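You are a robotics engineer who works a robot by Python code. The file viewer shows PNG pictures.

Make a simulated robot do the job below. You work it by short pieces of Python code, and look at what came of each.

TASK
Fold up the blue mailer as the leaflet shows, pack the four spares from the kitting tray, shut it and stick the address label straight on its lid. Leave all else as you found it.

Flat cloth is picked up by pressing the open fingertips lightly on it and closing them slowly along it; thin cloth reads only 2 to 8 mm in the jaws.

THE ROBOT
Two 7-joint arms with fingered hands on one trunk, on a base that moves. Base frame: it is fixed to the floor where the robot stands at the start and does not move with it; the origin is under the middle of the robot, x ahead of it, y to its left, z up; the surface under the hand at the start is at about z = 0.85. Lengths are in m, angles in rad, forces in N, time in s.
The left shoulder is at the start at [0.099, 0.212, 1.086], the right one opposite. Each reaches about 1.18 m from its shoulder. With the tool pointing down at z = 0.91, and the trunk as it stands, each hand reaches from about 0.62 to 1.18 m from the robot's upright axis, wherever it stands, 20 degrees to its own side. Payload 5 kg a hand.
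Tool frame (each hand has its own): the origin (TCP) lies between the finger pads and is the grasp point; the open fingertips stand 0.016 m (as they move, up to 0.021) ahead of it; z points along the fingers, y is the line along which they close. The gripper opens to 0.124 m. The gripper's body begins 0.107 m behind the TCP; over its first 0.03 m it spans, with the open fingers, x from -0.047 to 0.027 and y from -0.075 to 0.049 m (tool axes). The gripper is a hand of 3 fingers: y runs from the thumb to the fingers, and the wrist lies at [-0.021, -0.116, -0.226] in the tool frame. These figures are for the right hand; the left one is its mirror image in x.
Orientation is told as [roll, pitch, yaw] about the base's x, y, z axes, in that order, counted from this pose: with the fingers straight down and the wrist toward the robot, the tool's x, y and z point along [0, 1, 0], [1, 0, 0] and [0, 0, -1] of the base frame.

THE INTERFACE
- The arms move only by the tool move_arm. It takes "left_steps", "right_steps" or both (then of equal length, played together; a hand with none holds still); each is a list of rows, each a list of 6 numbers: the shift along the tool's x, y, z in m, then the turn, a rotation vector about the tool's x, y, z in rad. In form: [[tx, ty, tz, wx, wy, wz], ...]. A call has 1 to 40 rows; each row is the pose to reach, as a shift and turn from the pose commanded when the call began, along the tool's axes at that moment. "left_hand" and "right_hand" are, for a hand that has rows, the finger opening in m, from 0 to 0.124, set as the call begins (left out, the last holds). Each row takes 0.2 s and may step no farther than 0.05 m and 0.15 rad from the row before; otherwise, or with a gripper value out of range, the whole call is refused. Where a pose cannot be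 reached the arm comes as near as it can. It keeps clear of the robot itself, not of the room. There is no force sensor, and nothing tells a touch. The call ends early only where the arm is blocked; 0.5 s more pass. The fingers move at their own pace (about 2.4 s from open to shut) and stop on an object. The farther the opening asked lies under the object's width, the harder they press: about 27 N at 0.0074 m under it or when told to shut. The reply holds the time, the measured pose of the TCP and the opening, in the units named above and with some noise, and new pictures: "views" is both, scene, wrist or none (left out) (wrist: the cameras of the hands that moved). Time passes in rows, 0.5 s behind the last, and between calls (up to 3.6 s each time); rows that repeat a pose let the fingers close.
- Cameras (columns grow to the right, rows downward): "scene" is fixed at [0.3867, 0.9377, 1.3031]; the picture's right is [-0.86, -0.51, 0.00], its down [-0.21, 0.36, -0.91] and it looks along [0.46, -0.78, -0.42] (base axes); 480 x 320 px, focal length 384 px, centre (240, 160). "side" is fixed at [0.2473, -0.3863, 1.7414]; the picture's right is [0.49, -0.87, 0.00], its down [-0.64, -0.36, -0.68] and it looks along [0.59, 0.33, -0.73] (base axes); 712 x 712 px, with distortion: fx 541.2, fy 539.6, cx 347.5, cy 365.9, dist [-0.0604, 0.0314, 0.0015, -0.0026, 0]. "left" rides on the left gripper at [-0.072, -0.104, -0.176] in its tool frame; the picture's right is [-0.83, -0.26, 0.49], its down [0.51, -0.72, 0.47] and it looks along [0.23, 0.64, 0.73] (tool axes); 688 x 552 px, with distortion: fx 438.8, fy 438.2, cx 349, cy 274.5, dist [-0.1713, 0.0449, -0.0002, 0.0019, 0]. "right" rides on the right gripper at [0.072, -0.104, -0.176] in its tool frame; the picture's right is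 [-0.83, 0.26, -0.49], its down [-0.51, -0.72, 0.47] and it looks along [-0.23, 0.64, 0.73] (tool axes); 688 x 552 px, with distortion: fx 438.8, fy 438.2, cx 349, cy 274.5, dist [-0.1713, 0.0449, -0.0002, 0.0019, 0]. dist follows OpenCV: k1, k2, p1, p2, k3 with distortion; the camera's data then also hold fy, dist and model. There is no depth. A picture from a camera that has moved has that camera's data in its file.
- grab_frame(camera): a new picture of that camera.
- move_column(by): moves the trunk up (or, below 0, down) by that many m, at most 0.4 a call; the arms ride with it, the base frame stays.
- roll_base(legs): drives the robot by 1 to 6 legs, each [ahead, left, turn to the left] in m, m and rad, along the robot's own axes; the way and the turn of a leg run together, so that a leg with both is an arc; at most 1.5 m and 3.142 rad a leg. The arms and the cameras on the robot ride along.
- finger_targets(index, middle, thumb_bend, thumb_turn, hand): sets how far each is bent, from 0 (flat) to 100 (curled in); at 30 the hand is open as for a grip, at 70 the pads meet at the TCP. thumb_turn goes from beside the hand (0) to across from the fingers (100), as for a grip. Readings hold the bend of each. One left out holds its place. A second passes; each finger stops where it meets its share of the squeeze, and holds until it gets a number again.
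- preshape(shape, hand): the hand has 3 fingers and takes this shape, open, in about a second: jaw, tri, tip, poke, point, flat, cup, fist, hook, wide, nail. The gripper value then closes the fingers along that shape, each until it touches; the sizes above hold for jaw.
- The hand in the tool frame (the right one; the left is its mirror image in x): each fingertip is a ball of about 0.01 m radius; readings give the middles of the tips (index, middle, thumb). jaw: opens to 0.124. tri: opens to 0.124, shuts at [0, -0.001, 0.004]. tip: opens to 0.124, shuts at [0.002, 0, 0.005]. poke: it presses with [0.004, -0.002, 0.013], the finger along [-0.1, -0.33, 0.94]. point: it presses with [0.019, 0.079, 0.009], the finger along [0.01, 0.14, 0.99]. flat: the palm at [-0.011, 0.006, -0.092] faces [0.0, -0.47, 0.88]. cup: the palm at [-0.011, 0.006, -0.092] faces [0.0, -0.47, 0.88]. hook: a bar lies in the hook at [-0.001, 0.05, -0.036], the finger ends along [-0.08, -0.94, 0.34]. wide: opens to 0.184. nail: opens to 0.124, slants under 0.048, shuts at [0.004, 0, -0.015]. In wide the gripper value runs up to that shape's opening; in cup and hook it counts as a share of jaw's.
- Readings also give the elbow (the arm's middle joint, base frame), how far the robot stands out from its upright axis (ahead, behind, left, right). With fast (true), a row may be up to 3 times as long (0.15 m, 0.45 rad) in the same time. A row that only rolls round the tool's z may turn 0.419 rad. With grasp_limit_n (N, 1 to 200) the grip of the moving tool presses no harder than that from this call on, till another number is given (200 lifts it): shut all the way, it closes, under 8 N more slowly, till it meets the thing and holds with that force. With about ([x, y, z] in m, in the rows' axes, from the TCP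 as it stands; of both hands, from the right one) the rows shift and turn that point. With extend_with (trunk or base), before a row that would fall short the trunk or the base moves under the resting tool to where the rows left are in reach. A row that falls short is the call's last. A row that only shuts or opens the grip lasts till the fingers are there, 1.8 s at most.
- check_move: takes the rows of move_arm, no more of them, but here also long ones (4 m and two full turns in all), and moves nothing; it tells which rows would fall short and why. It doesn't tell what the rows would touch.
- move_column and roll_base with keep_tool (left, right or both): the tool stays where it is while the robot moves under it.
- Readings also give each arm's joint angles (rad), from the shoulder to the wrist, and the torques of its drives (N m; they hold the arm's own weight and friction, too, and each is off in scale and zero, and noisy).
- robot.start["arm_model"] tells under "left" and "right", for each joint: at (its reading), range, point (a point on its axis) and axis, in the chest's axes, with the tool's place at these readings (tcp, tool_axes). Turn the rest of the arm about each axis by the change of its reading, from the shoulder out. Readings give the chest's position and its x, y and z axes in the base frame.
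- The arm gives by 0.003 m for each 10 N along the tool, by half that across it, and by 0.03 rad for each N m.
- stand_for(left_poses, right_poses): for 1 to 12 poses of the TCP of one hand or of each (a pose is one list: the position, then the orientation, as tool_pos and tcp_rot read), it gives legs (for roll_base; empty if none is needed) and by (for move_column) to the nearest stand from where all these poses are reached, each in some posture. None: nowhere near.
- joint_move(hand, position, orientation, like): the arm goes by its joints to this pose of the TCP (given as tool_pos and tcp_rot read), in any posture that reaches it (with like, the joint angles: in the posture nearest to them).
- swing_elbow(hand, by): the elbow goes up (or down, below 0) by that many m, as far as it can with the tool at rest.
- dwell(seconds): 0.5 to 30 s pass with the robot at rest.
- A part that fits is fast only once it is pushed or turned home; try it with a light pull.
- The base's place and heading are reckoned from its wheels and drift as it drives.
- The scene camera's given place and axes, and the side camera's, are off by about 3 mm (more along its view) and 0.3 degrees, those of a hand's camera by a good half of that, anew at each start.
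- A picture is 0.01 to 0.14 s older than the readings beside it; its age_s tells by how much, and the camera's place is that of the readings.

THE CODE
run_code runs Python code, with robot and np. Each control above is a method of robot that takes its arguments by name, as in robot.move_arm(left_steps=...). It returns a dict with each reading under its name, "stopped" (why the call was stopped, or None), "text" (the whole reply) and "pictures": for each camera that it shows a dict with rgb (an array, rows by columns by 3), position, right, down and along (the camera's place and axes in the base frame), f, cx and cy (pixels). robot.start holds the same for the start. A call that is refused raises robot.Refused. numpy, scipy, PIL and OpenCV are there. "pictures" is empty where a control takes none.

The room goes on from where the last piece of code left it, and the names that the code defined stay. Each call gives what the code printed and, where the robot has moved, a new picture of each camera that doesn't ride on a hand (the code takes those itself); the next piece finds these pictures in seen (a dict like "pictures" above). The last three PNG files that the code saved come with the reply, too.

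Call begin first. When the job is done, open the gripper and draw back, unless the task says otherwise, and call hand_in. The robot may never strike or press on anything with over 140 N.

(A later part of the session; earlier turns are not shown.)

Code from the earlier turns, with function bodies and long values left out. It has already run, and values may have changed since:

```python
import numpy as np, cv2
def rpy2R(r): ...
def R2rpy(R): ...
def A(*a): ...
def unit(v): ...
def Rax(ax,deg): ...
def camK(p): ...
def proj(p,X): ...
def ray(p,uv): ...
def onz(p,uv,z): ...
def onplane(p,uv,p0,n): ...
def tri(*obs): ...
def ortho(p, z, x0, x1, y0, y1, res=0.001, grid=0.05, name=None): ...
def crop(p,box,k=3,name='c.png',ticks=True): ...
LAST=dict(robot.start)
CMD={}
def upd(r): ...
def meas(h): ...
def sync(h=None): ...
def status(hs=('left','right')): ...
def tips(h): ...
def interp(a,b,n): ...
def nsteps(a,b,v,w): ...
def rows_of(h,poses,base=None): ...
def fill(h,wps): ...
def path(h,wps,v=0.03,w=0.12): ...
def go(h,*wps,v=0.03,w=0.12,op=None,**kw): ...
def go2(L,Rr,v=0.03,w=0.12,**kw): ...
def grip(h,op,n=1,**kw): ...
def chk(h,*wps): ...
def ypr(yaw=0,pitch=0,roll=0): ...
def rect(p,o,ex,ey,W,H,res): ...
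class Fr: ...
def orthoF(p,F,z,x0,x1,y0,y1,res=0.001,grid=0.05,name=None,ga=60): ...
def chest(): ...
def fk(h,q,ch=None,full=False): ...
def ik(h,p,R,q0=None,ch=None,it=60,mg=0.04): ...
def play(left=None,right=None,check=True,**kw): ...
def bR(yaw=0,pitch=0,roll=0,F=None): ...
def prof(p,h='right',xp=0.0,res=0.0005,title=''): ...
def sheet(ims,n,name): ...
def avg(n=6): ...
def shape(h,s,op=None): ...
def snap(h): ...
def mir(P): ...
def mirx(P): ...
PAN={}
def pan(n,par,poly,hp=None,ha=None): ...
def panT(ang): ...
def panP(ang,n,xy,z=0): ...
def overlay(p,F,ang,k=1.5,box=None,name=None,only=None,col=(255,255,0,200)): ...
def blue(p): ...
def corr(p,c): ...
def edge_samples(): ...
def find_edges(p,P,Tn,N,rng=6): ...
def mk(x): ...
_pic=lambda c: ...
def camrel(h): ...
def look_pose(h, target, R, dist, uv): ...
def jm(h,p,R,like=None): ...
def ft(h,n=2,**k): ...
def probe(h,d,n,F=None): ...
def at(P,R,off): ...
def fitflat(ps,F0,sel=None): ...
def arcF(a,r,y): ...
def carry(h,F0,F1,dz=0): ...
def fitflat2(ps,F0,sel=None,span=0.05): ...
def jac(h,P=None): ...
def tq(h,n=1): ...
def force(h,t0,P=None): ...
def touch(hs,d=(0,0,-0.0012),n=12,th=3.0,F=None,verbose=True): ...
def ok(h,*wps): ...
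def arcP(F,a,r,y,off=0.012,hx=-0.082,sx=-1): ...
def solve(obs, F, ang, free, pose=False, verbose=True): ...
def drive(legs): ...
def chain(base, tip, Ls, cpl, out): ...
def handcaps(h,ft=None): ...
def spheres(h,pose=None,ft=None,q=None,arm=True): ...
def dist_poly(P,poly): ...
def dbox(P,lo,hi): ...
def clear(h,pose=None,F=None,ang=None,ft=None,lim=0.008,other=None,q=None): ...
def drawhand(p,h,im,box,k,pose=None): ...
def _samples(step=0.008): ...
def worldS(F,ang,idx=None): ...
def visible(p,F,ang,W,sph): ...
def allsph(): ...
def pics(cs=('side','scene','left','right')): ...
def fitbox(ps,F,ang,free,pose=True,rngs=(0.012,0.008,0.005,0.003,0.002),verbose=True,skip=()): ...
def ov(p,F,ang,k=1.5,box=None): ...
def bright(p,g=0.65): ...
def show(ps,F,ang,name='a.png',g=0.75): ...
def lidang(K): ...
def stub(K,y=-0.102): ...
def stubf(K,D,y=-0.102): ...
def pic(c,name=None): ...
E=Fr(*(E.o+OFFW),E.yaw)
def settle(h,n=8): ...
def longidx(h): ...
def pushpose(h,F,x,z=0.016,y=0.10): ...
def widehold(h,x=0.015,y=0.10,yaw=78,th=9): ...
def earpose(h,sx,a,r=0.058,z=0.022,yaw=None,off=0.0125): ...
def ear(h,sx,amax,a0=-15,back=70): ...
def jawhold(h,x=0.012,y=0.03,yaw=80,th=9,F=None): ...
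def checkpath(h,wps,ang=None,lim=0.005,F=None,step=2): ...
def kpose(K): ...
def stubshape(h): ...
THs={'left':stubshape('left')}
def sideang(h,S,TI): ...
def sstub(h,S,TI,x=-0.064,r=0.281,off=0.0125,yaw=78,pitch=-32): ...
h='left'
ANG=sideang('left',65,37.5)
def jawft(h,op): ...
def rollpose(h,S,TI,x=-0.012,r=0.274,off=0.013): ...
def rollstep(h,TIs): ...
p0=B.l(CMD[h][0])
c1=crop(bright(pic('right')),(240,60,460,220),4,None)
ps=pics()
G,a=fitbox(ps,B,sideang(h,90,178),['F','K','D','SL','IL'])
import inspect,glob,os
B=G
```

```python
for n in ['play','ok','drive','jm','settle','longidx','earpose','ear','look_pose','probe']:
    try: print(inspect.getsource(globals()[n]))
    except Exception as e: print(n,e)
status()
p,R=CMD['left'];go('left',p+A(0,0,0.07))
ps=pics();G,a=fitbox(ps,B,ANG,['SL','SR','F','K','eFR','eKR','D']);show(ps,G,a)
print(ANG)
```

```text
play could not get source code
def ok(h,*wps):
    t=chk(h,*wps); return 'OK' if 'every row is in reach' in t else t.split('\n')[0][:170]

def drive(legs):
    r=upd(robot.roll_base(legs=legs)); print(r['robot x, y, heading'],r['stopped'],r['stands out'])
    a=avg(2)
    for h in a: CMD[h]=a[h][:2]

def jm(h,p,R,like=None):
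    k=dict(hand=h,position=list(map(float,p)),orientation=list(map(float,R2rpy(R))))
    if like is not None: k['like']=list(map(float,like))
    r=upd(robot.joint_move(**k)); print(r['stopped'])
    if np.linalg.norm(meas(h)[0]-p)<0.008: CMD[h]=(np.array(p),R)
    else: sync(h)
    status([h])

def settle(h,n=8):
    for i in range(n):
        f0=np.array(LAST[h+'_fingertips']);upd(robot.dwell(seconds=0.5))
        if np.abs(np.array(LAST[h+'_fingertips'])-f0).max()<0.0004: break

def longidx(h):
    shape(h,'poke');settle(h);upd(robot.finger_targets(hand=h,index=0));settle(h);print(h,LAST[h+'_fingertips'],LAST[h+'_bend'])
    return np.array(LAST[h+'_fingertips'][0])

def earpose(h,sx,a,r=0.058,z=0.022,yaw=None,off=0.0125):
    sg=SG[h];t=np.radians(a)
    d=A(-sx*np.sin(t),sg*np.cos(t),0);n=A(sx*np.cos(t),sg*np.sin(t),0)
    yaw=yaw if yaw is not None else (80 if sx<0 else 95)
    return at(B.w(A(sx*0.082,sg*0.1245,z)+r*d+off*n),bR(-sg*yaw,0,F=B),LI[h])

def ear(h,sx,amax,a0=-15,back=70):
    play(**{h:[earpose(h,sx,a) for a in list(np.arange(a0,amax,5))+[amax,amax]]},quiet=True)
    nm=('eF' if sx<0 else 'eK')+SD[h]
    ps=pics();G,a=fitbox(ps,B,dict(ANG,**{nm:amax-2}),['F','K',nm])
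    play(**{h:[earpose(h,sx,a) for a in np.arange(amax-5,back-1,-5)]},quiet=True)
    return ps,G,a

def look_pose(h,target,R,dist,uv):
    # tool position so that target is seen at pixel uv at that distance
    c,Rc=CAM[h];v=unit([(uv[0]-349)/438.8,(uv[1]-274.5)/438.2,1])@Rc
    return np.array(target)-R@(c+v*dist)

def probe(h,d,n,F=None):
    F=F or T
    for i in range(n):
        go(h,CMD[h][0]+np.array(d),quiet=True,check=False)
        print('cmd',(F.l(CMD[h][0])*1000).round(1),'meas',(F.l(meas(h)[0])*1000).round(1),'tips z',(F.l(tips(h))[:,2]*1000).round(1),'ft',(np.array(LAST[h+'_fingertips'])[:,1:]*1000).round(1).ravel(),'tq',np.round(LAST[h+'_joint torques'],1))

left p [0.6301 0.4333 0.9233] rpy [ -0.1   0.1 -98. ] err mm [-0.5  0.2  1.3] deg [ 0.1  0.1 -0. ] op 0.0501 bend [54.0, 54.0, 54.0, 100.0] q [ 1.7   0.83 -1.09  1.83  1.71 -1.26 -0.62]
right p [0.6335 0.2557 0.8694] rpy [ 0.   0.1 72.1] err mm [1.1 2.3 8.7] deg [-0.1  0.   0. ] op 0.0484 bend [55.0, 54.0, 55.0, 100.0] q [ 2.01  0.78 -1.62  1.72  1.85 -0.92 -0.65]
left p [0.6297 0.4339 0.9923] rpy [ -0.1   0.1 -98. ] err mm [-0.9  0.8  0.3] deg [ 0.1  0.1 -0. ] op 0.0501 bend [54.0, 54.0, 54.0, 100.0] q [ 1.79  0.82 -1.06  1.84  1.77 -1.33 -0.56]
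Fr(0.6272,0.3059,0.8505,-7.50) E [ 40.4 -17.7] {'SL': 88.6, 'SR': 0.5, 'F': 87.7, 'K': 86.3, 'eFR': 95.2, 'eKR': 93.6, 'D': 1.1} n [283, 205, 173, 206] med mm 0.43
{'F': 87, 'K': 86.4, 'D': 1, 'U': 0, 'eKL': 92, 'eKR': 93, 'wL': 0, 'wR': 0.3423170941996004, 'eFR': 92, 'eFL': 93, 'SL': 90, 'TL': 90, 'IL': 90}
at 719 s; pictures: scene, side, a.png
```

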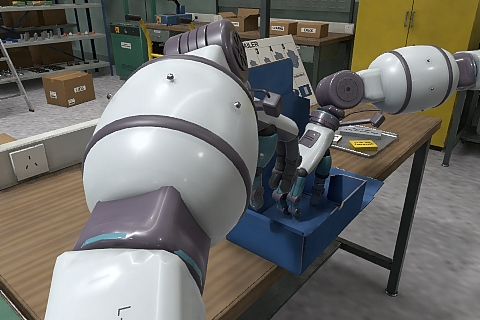

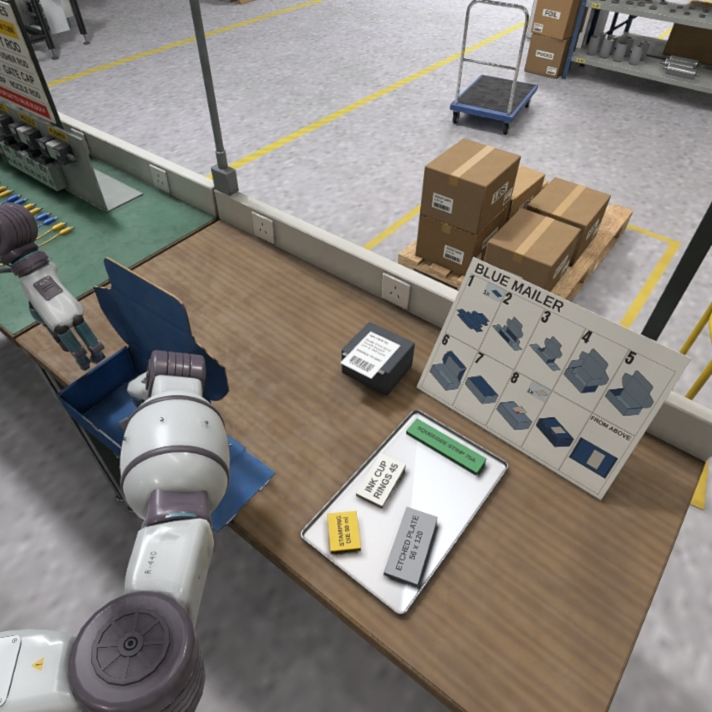

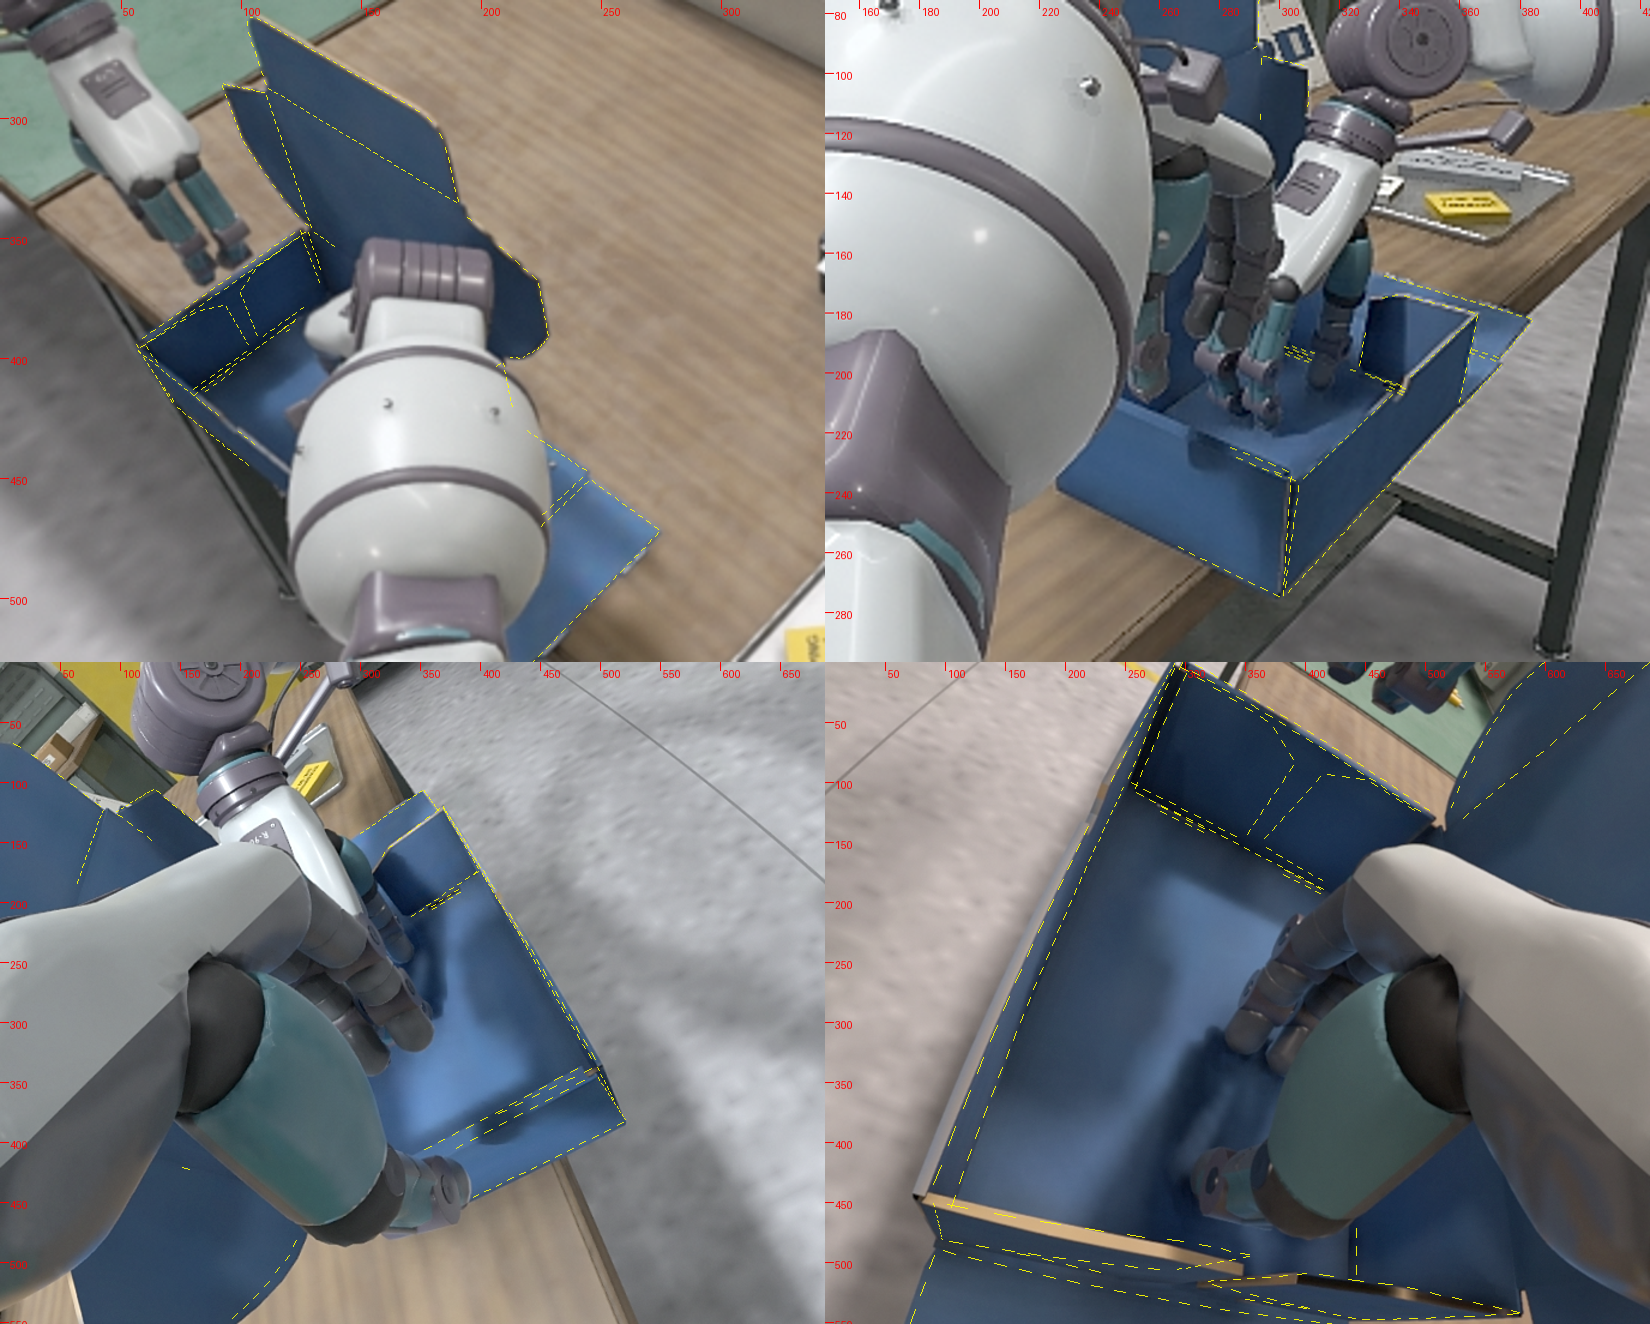

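```python
ANG.update(eFR=95,eKR=93.6,F=87.5,wR=0);B=G
p,R=CMD['right']
go('right',p+A(0,0,0.012),v=0.006,quiet=True)
wps=[B.w(0.0,-0.055,0.15),(B.w(-0.06,-0.24,0.15),bR(78,0,F=B))]
checkpath('right',wps);print(ok('right',*wps))
go('right',*wps)
ps=pics();G,a=fitbox(ps,B,ANG,['SL','SR','F','K','eFR','eKR','D']);show(ps,G,a)
```

```text
OK
right p [0.5366 0.0762 1.0019] rpy [ 0.2 -0.4 70.6] err mm [0.2 0.4 1.4] deg [0.4 0.  0.1] op 0.0495 bend [54.0, 54.0, 54.0, 100.0] q [ 2.14  1.16 -1.5   1.86  2.06 -1.18 -0.8 ]
Fr(0.6270,0.3071,0.8505,-7.57) E [ 40.  -16.6] {'SL': 89.1, 'SR': 0.5, 'F': 87.8, 'K': 86.8, 'eFR': 95.4, 'eKR': 93.4, 'D': 0.1} n [283, 253, 196, 291] med mm 0.51
at 723 s; pictures: scene, side, a.png
```

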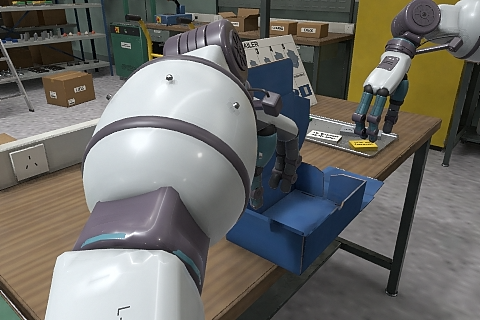

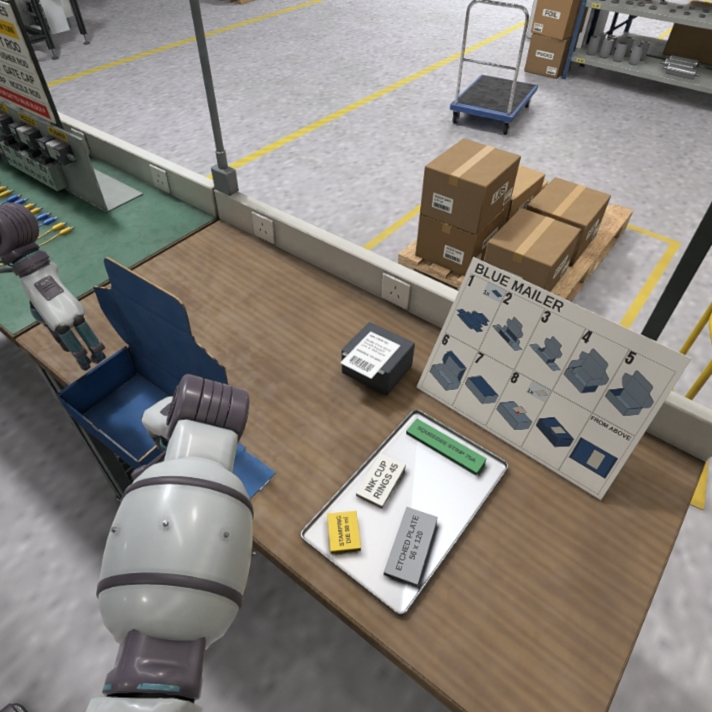

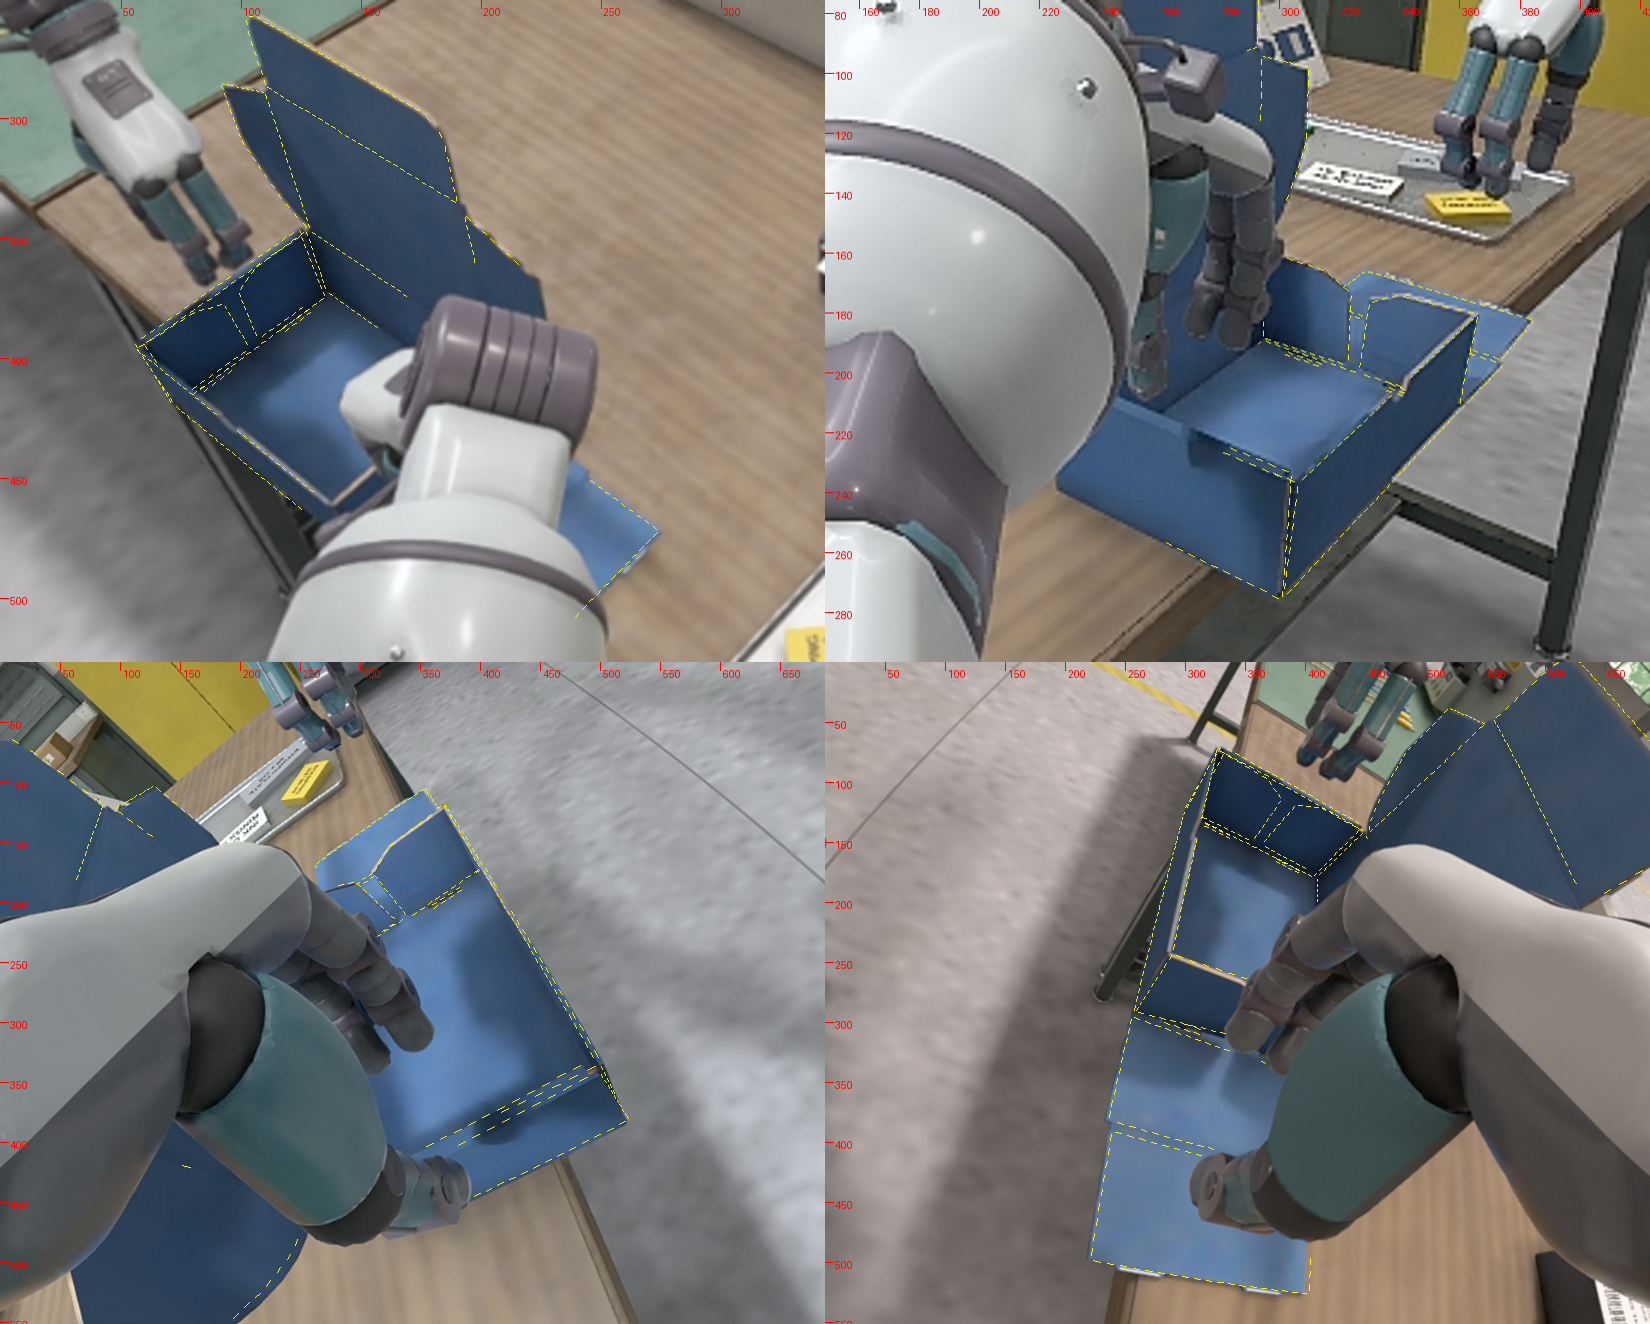

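```python
B=G
print((PAN['IR']['poly']*1000).round(1)[:,:2].tolist());print((PAN['SR']['poly']*1000).round(1)[:,:2].tolist())
jawhold('left',0.012,0.055,80,9)
THs['right']=stubshape('right');print(THs)
h='right'
for x in (-0.064,-0.069):
  print('x',x)
  for w,a in [(sstub(h,0,0,x=x,r=0.322,off=0.022),sideang(h,0,0)),(sstub(h,0,0,x=x,off=0.022),sideang(h,0,0))]+[(sstub(h,S,min(.4*S,10),x=x),sideang(h,S,min(.4*S,10))) for S in (0,10,20,40,60)]+[(sstub(h,S,TI,x=x,yaw=yw),sideang(h,S,TI)) for S,TI,yw in ((75,10,84),(90,10,90),(90,40,90),(90,78,90))]:
    print(ok(h,w),(B.l(w[0])*1000).round(0),clear(h,w,B,a,other=spheres('left'),lim=0.012))
```

```text
[[-79.0, -215.5], [-76.5, -295.0], [76.5, -295.0], [79.0, -215.5]]
[[-83.0, -128.0], [-83.0, -209.0], [83.0, -209.0], [83.0, -128.0]]
hold TL:t1b 4 | IL:t1b 3
left touch tips [[8.4, 19.9, 12.7], [30.9, 23.1, 13.0], [4.5, 91.4, 14.4]]
right [[0.0167, 0.1184, -0.0307], [-0.0143, 0.1307, -0.0242], [0.0042, -0.0358, -0.0165]] [0.0, 0.0, 36.0, 100.0]
{'left': array([-0.0037, -0.0341, -0.0175]), 'right': array([ 0.0042, -0.0358, -0.0165])}
x -0.064
OK [ -52. -285.  -15.] table:t1b 12,t2 6,t3 2
OK [ -52. -244.  -15.] table:t2 8,t3 4 | IR:t3 10
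OK [ -52. -244.   -6.] table:t2 8,t3 4 | IR:t2 7,t3 -0
OK [ -52. -243.   26.] IR:t2 11,t3 -0
OK [ -52. -236.   57.] IR:t3 0
OK [ -52. -209.  106.] IR:t3 0
OK [ -52. -168.  140.] IR:t3 -0
OK [ -56. -130.  156.] IR:t3 -0
OK [-60. -89. 161.] IR:t3 0
OK [-60. -54. 152.] IR:t3 0
OK [-60. -23. 119.] IR:t2 0,t3 0
x -0.069
OK [ -57. -285.  -15.] table:t2 11,t3 7
OK [ -57. -244.  -15.] table:t3 9 | IR:t3 10
OK [ -57. -244.   -6.] table:t3 9 | IR:t2 7,t3 -0
OK [ -57. -243.   26.] IR:t2 11,t3 -0
OK [ -57. -236.   57.] IR:t3 0
OK [ -57. -209.  106.] IR:t3 0
OK [ -57. -168.  140.] IR:t3 0
OK [ -61. -130.  156.] IR:t3 0
OK [-65. -89. 161.] IR:t3 -0
OK [-65. -54. 152.] IR:t3 -0
OK [-65. -23. 119.] IR:t2 0,t3 0
at 742 s; pictures: scene, side
```

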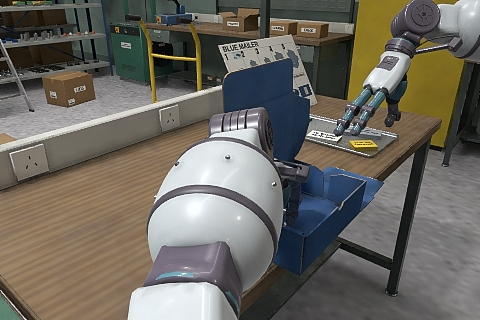

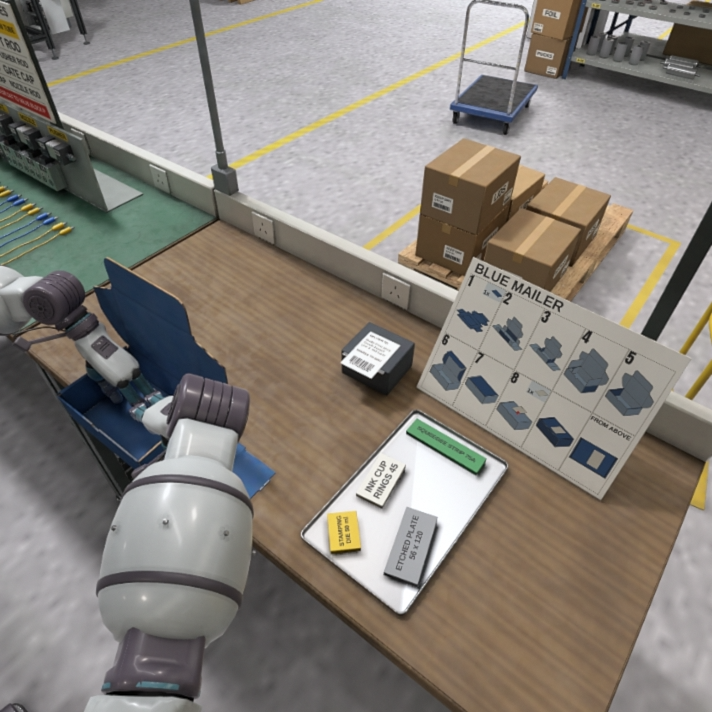

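```python
h='right';X=-0.068
w0=sstub(h,0,0,x=X,r=0.322,off=0.022);w1=sstub(h,0,0,x=X,off=0.022)
up=(w0[0]+A(0,0,0.11),w0[1])
wps=[up,w0]
checkpath(h,wps);print(ok(h,*wps))
go(h,*wps,v=0.02)
print((B.l(tips(h))*1000).round(1),(E.l(tips(h))*1000).round(1))
ps=pics();G,a=fitbox(ps,B,ANG,['SR','F','K','eFR','eKR','D']);show(ps,G,a)
```

```text
OK
right p [0.5353 0.0323 0.8364] rpy [  0.3 -32.1  70.5] err mm [1.1 0.  0.9] deg [0.2 0.2 0.2] op 0.1392 bend [0.0, 0.0, 36.0, 100.0] q [ 1.59  1.23 -1.36  1.61  2.7  -0.99 -1.67]
[[ -52.5 -199.5   75.3]
 [ -20.4 -191.6   75.8]
 [ -65.5 -320.3  -18.6]] [[  -5.4 -217.9   75.3]
 [  26.4 -208.8   75.8]
 [ -14.2 -339.   -18.6]]
Fr(0.6273,0.3069,0.8505,-7.54) E [ 40.3 -16.8] {'SR': 0.3, 'F': 87.5, 'K': 87.6, 'eFR': 93.8, 'eKR': 92.2, 'D': -1.2} n [360, 219, 193, 214] med mm 0.61
at 745 s; pictures: scene, side, a.png
```

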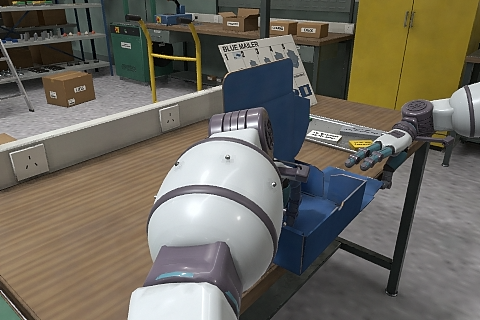

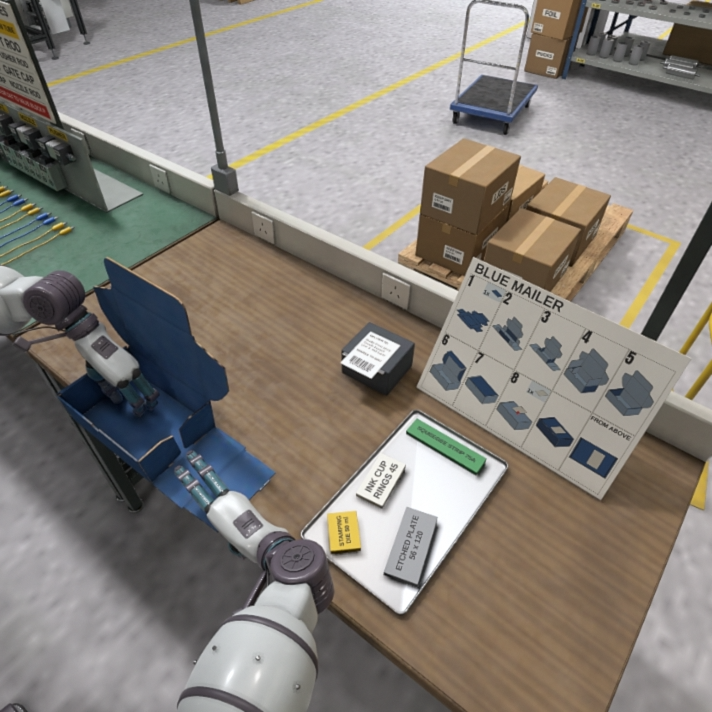

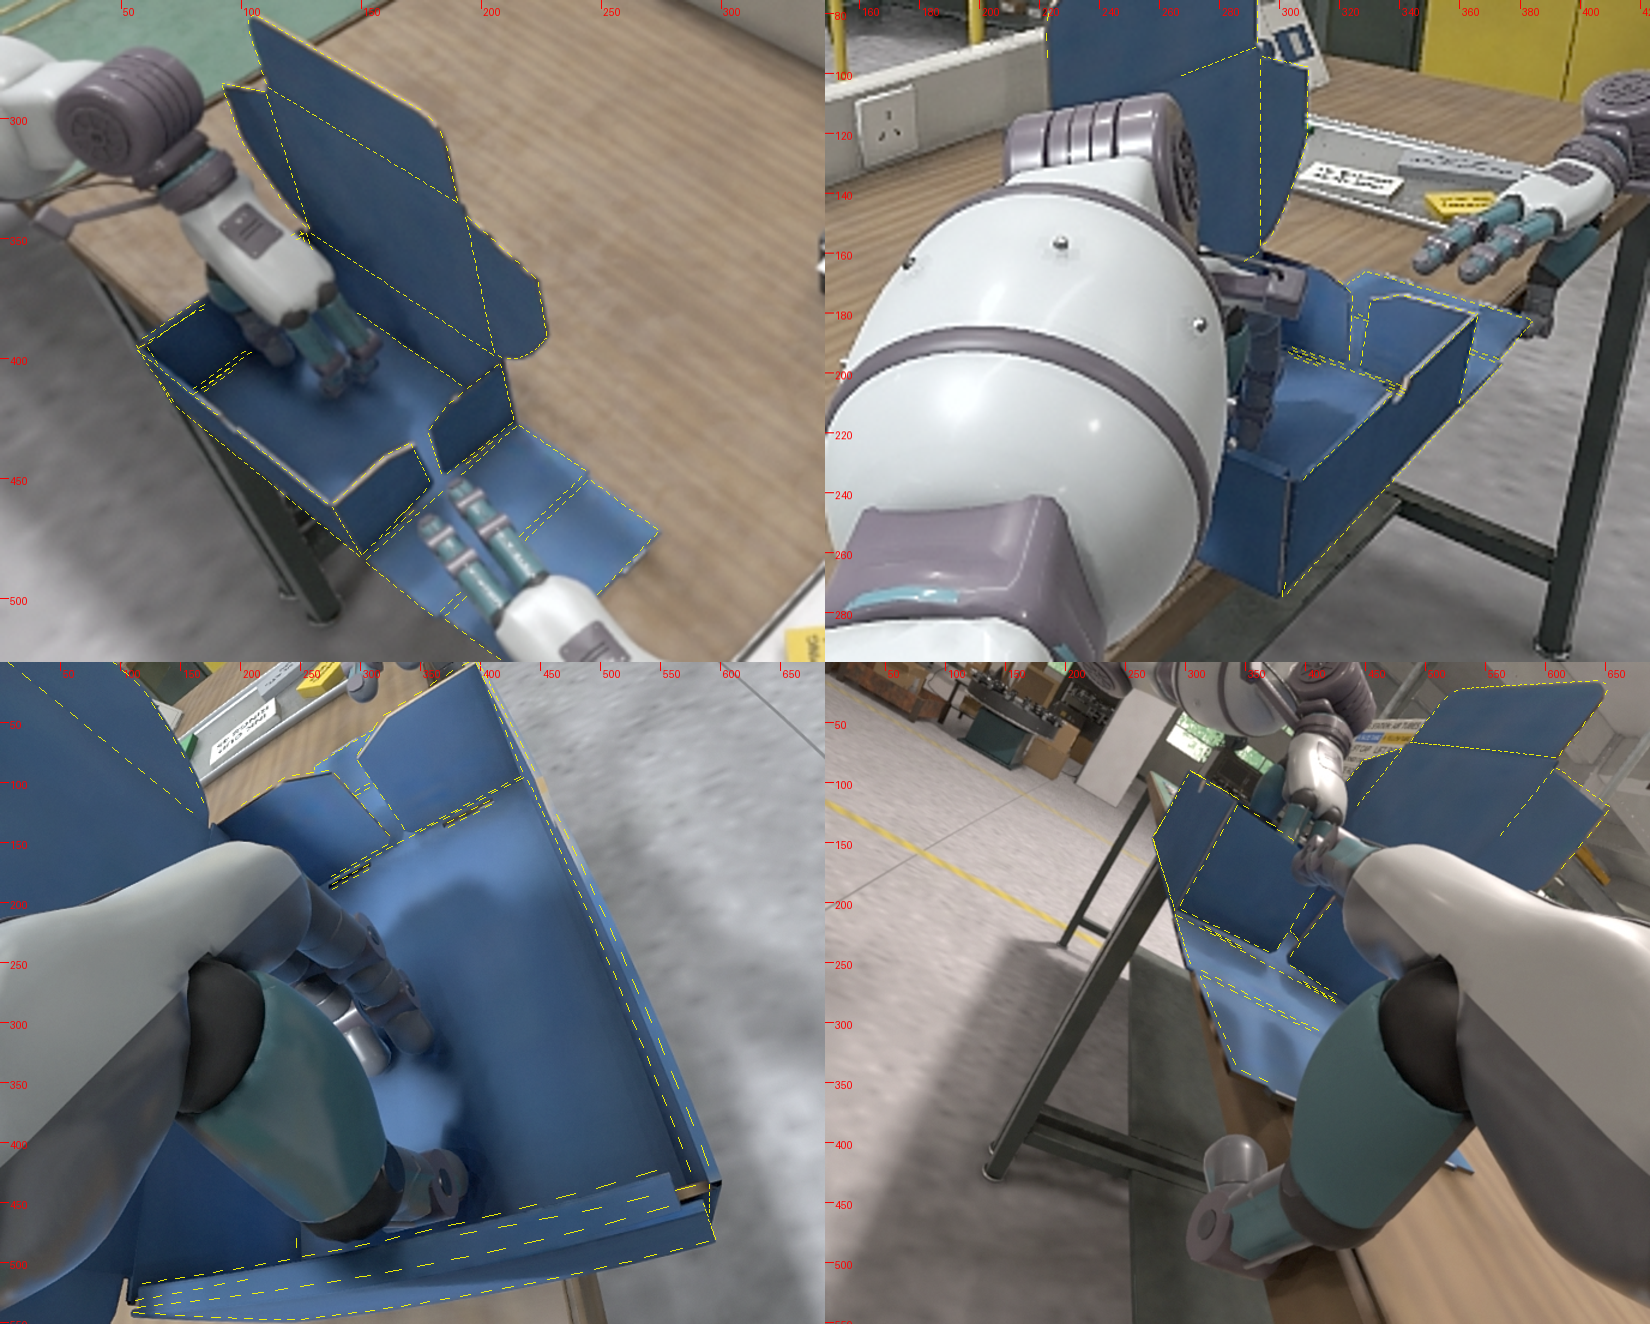

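```python
h='right';print(LAST['right_fingertips'])
THs[h]=np.array(LAST['right_fingertips'][2])
w1=sstub(h,0,0,x=X,off=0.022)
go(h,sstub(h,0,0,x=X,r=0.322,off=0.022),w1,v=0.01,quiet=True)
print((B.l(tips(h))*1000).round(1),(E.l(tips(h))*1000).round(1)[2])
seq=[sstub(h,S,min(.4*S,10),x=X+0.004*min(1,S/20)) for S in np.arange(0,61,3.)]
play(right=seq)
ps=pics();G,a=fitbox(ps,B,sideang(h,60,10),['SR','TR','IR','K','eFR','eKR']);show(ps,G,a)
```

```text
[[0.0155, 0.1183, -0.0313], [-0.0143, 0.1307, -0.0242], [0.0033, -0.034, -0.016]]
[[ -54.8 -158.2   74.2]
 [ -22.7 -150.3   74.6]
 [ -67.9 -279.2  -19.5]] [ -18.  -298.   -19.5]
right p [0.5525 0.1454 0.9898] rpy [  0.2 -32.   70.5] err mm [ 0.4 -0.5 -0.5] deg [0.  0.1 0.2] op 0.1392 bend [0.0, 0.0, 37.0, 100.0] q [ 1.78  1.2  -1.3   1.86  2.52 -0.85 -1.23]
Fr(0.6268,0.3077,0.8505,-7.66) E [ 39.7 -16. ] {'SR': 59.0, 'TR': 7.6, 'IR': 3.1, 'K': 86.2, 'eFR': 96.7, 'eKR': 94.9} n [305, 227, 203, 181] med mm 0.55
at 751 s; pictures: scene, side, a.png
```

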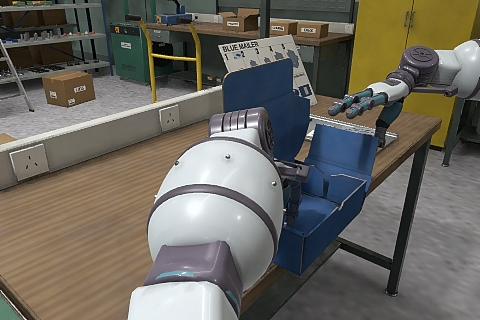

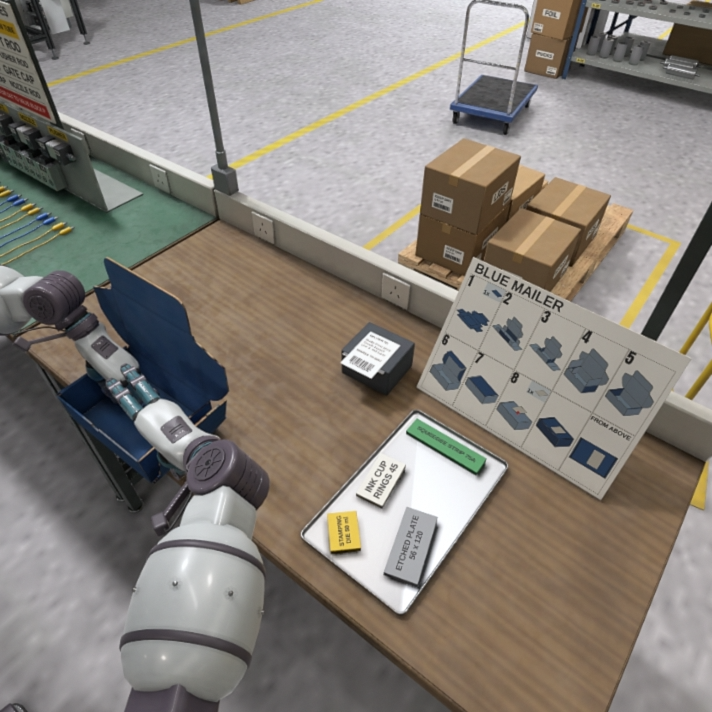

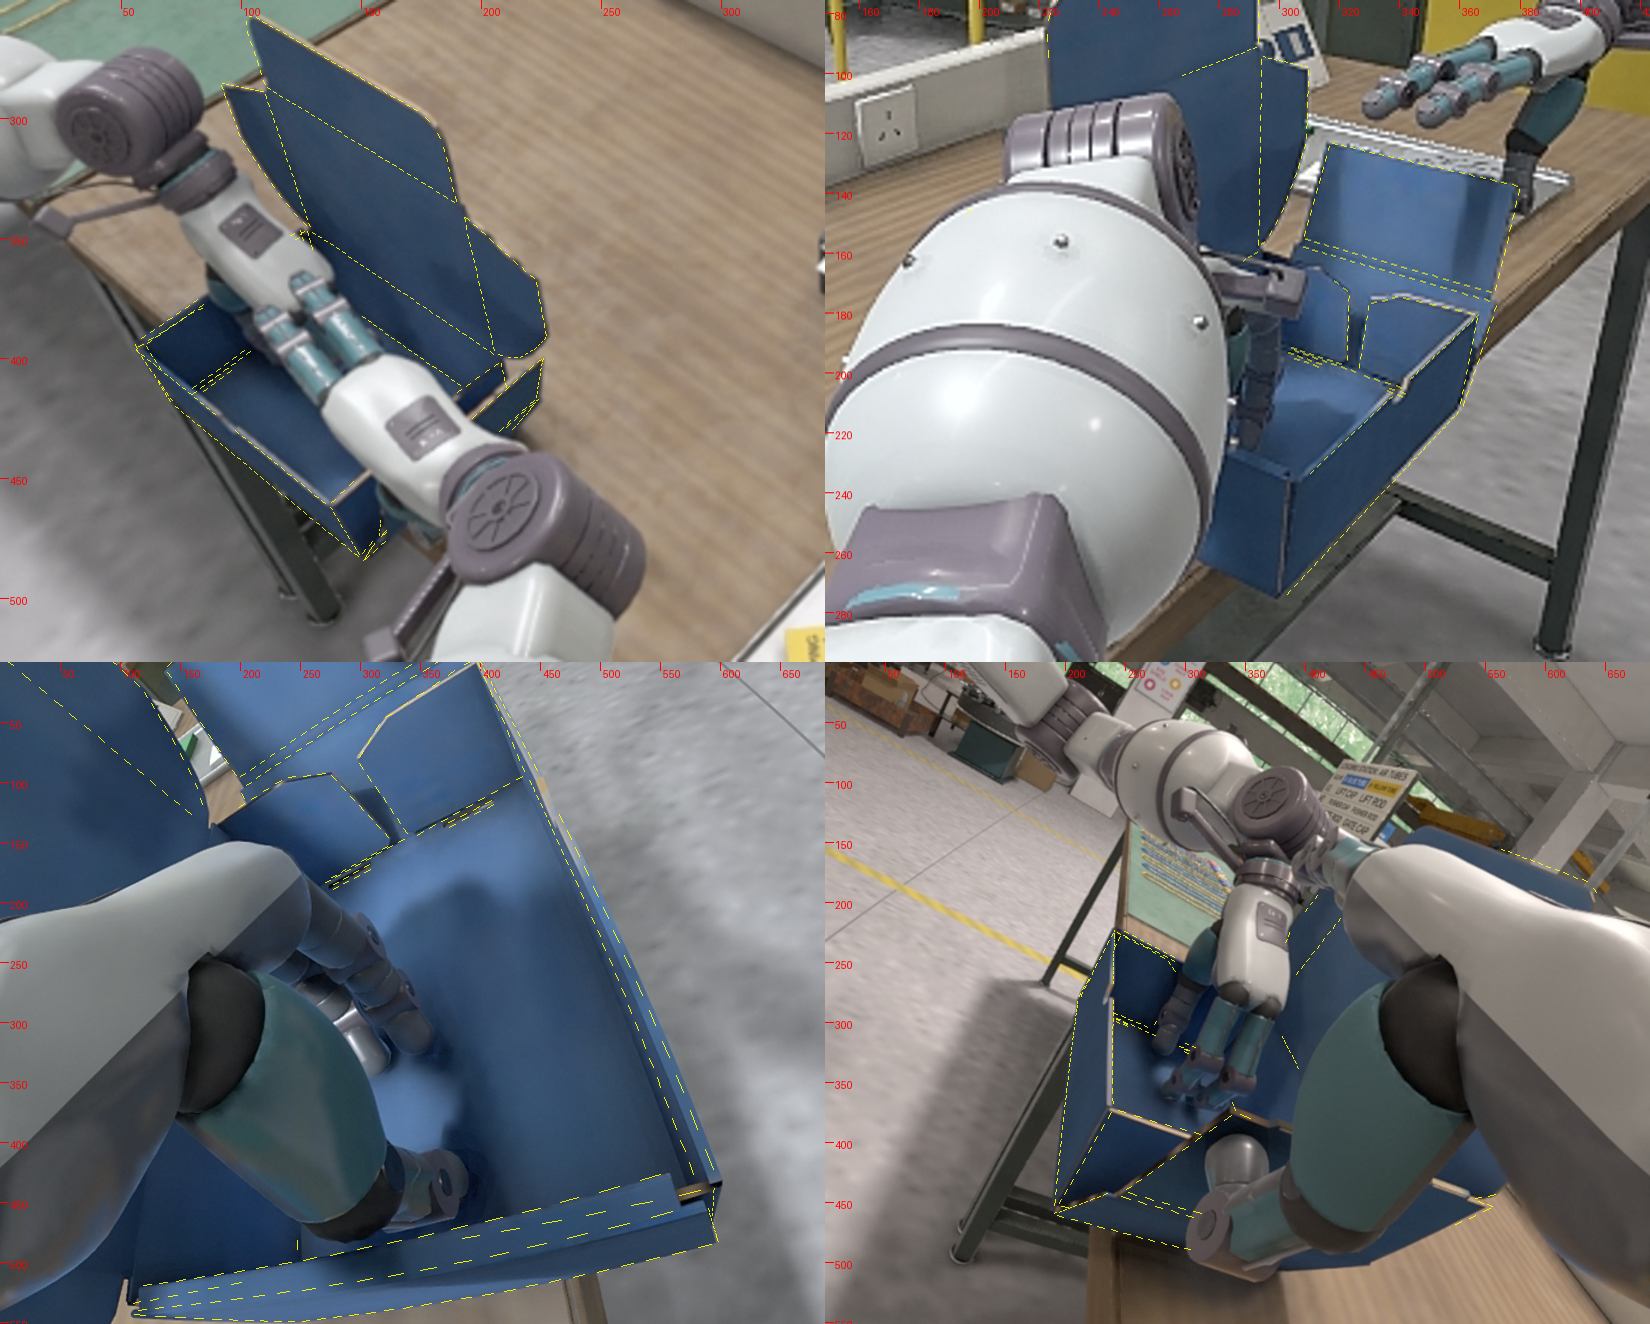

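```python
h='right'
seq=[(S,10,78+12*(S-60)/30) for S in np.arange(63,91,3.)]+[(90,TI,90) for TI in np.arange(14,79,4.)]
o=spheres('left')
for S,TI,yw in seq[::2]:
    s=clear(h,sstub(h,S,TI,yaw=yw),B,sideang(h,S,TI),other=o,lim=0.012)
    print(S,TI,s)
play(right=[sstub(h,S,TI,yaw=yw) for S,TI,yw in seq if TI<=30])
ps=pics();G,a=fitbox(ps,B,sideang(h,90,30),['SR','TR','IR','K','F']);show(ps,G,a)
```

```text
63.0 10 IR:t3 2
69.0 10 IR:t3 2
75.0 10 IR:t3 2
81.0 10 IR:t3 2
87.0 10 IR:t3 2
90 14.0 IR:t3 2
90 22.0 IR:t3 2
90 30.0 IR:t3 2
90 38.0 IR:t3 1
90 46.0 IR:t3 1
90 54.0 IR:t3 1
90 62.0 IR:t2 8,t3 1
90 70.0 IR:t2 4,t3 1
90 78.0 IR:t2 0,t3 0
right p [0.5588 0.2489 1.0072] rpy [  0.1 -32.1  82.3] err mm [ 0.8  0.3 -0. ] deg [ 0.1  0.  -0.1] op 0.1395 bend [0.0, 0.0, 37.0, 100.0] q [ 1.85  1.02 -1.33  1.86  2.5  -0.91 -1.19]
Fr(0.6272,0.3081,0.8505,-7.75) E [ 40.1 -15.6] {'SR': 87.8, 'TR': 61.0, 'IR': -29.0, 'K': 86.3, 'F': 87.7} n [194, 236, 223, 131] med mm 0.48
at 754 s; pictures: scene, side, a.png
```

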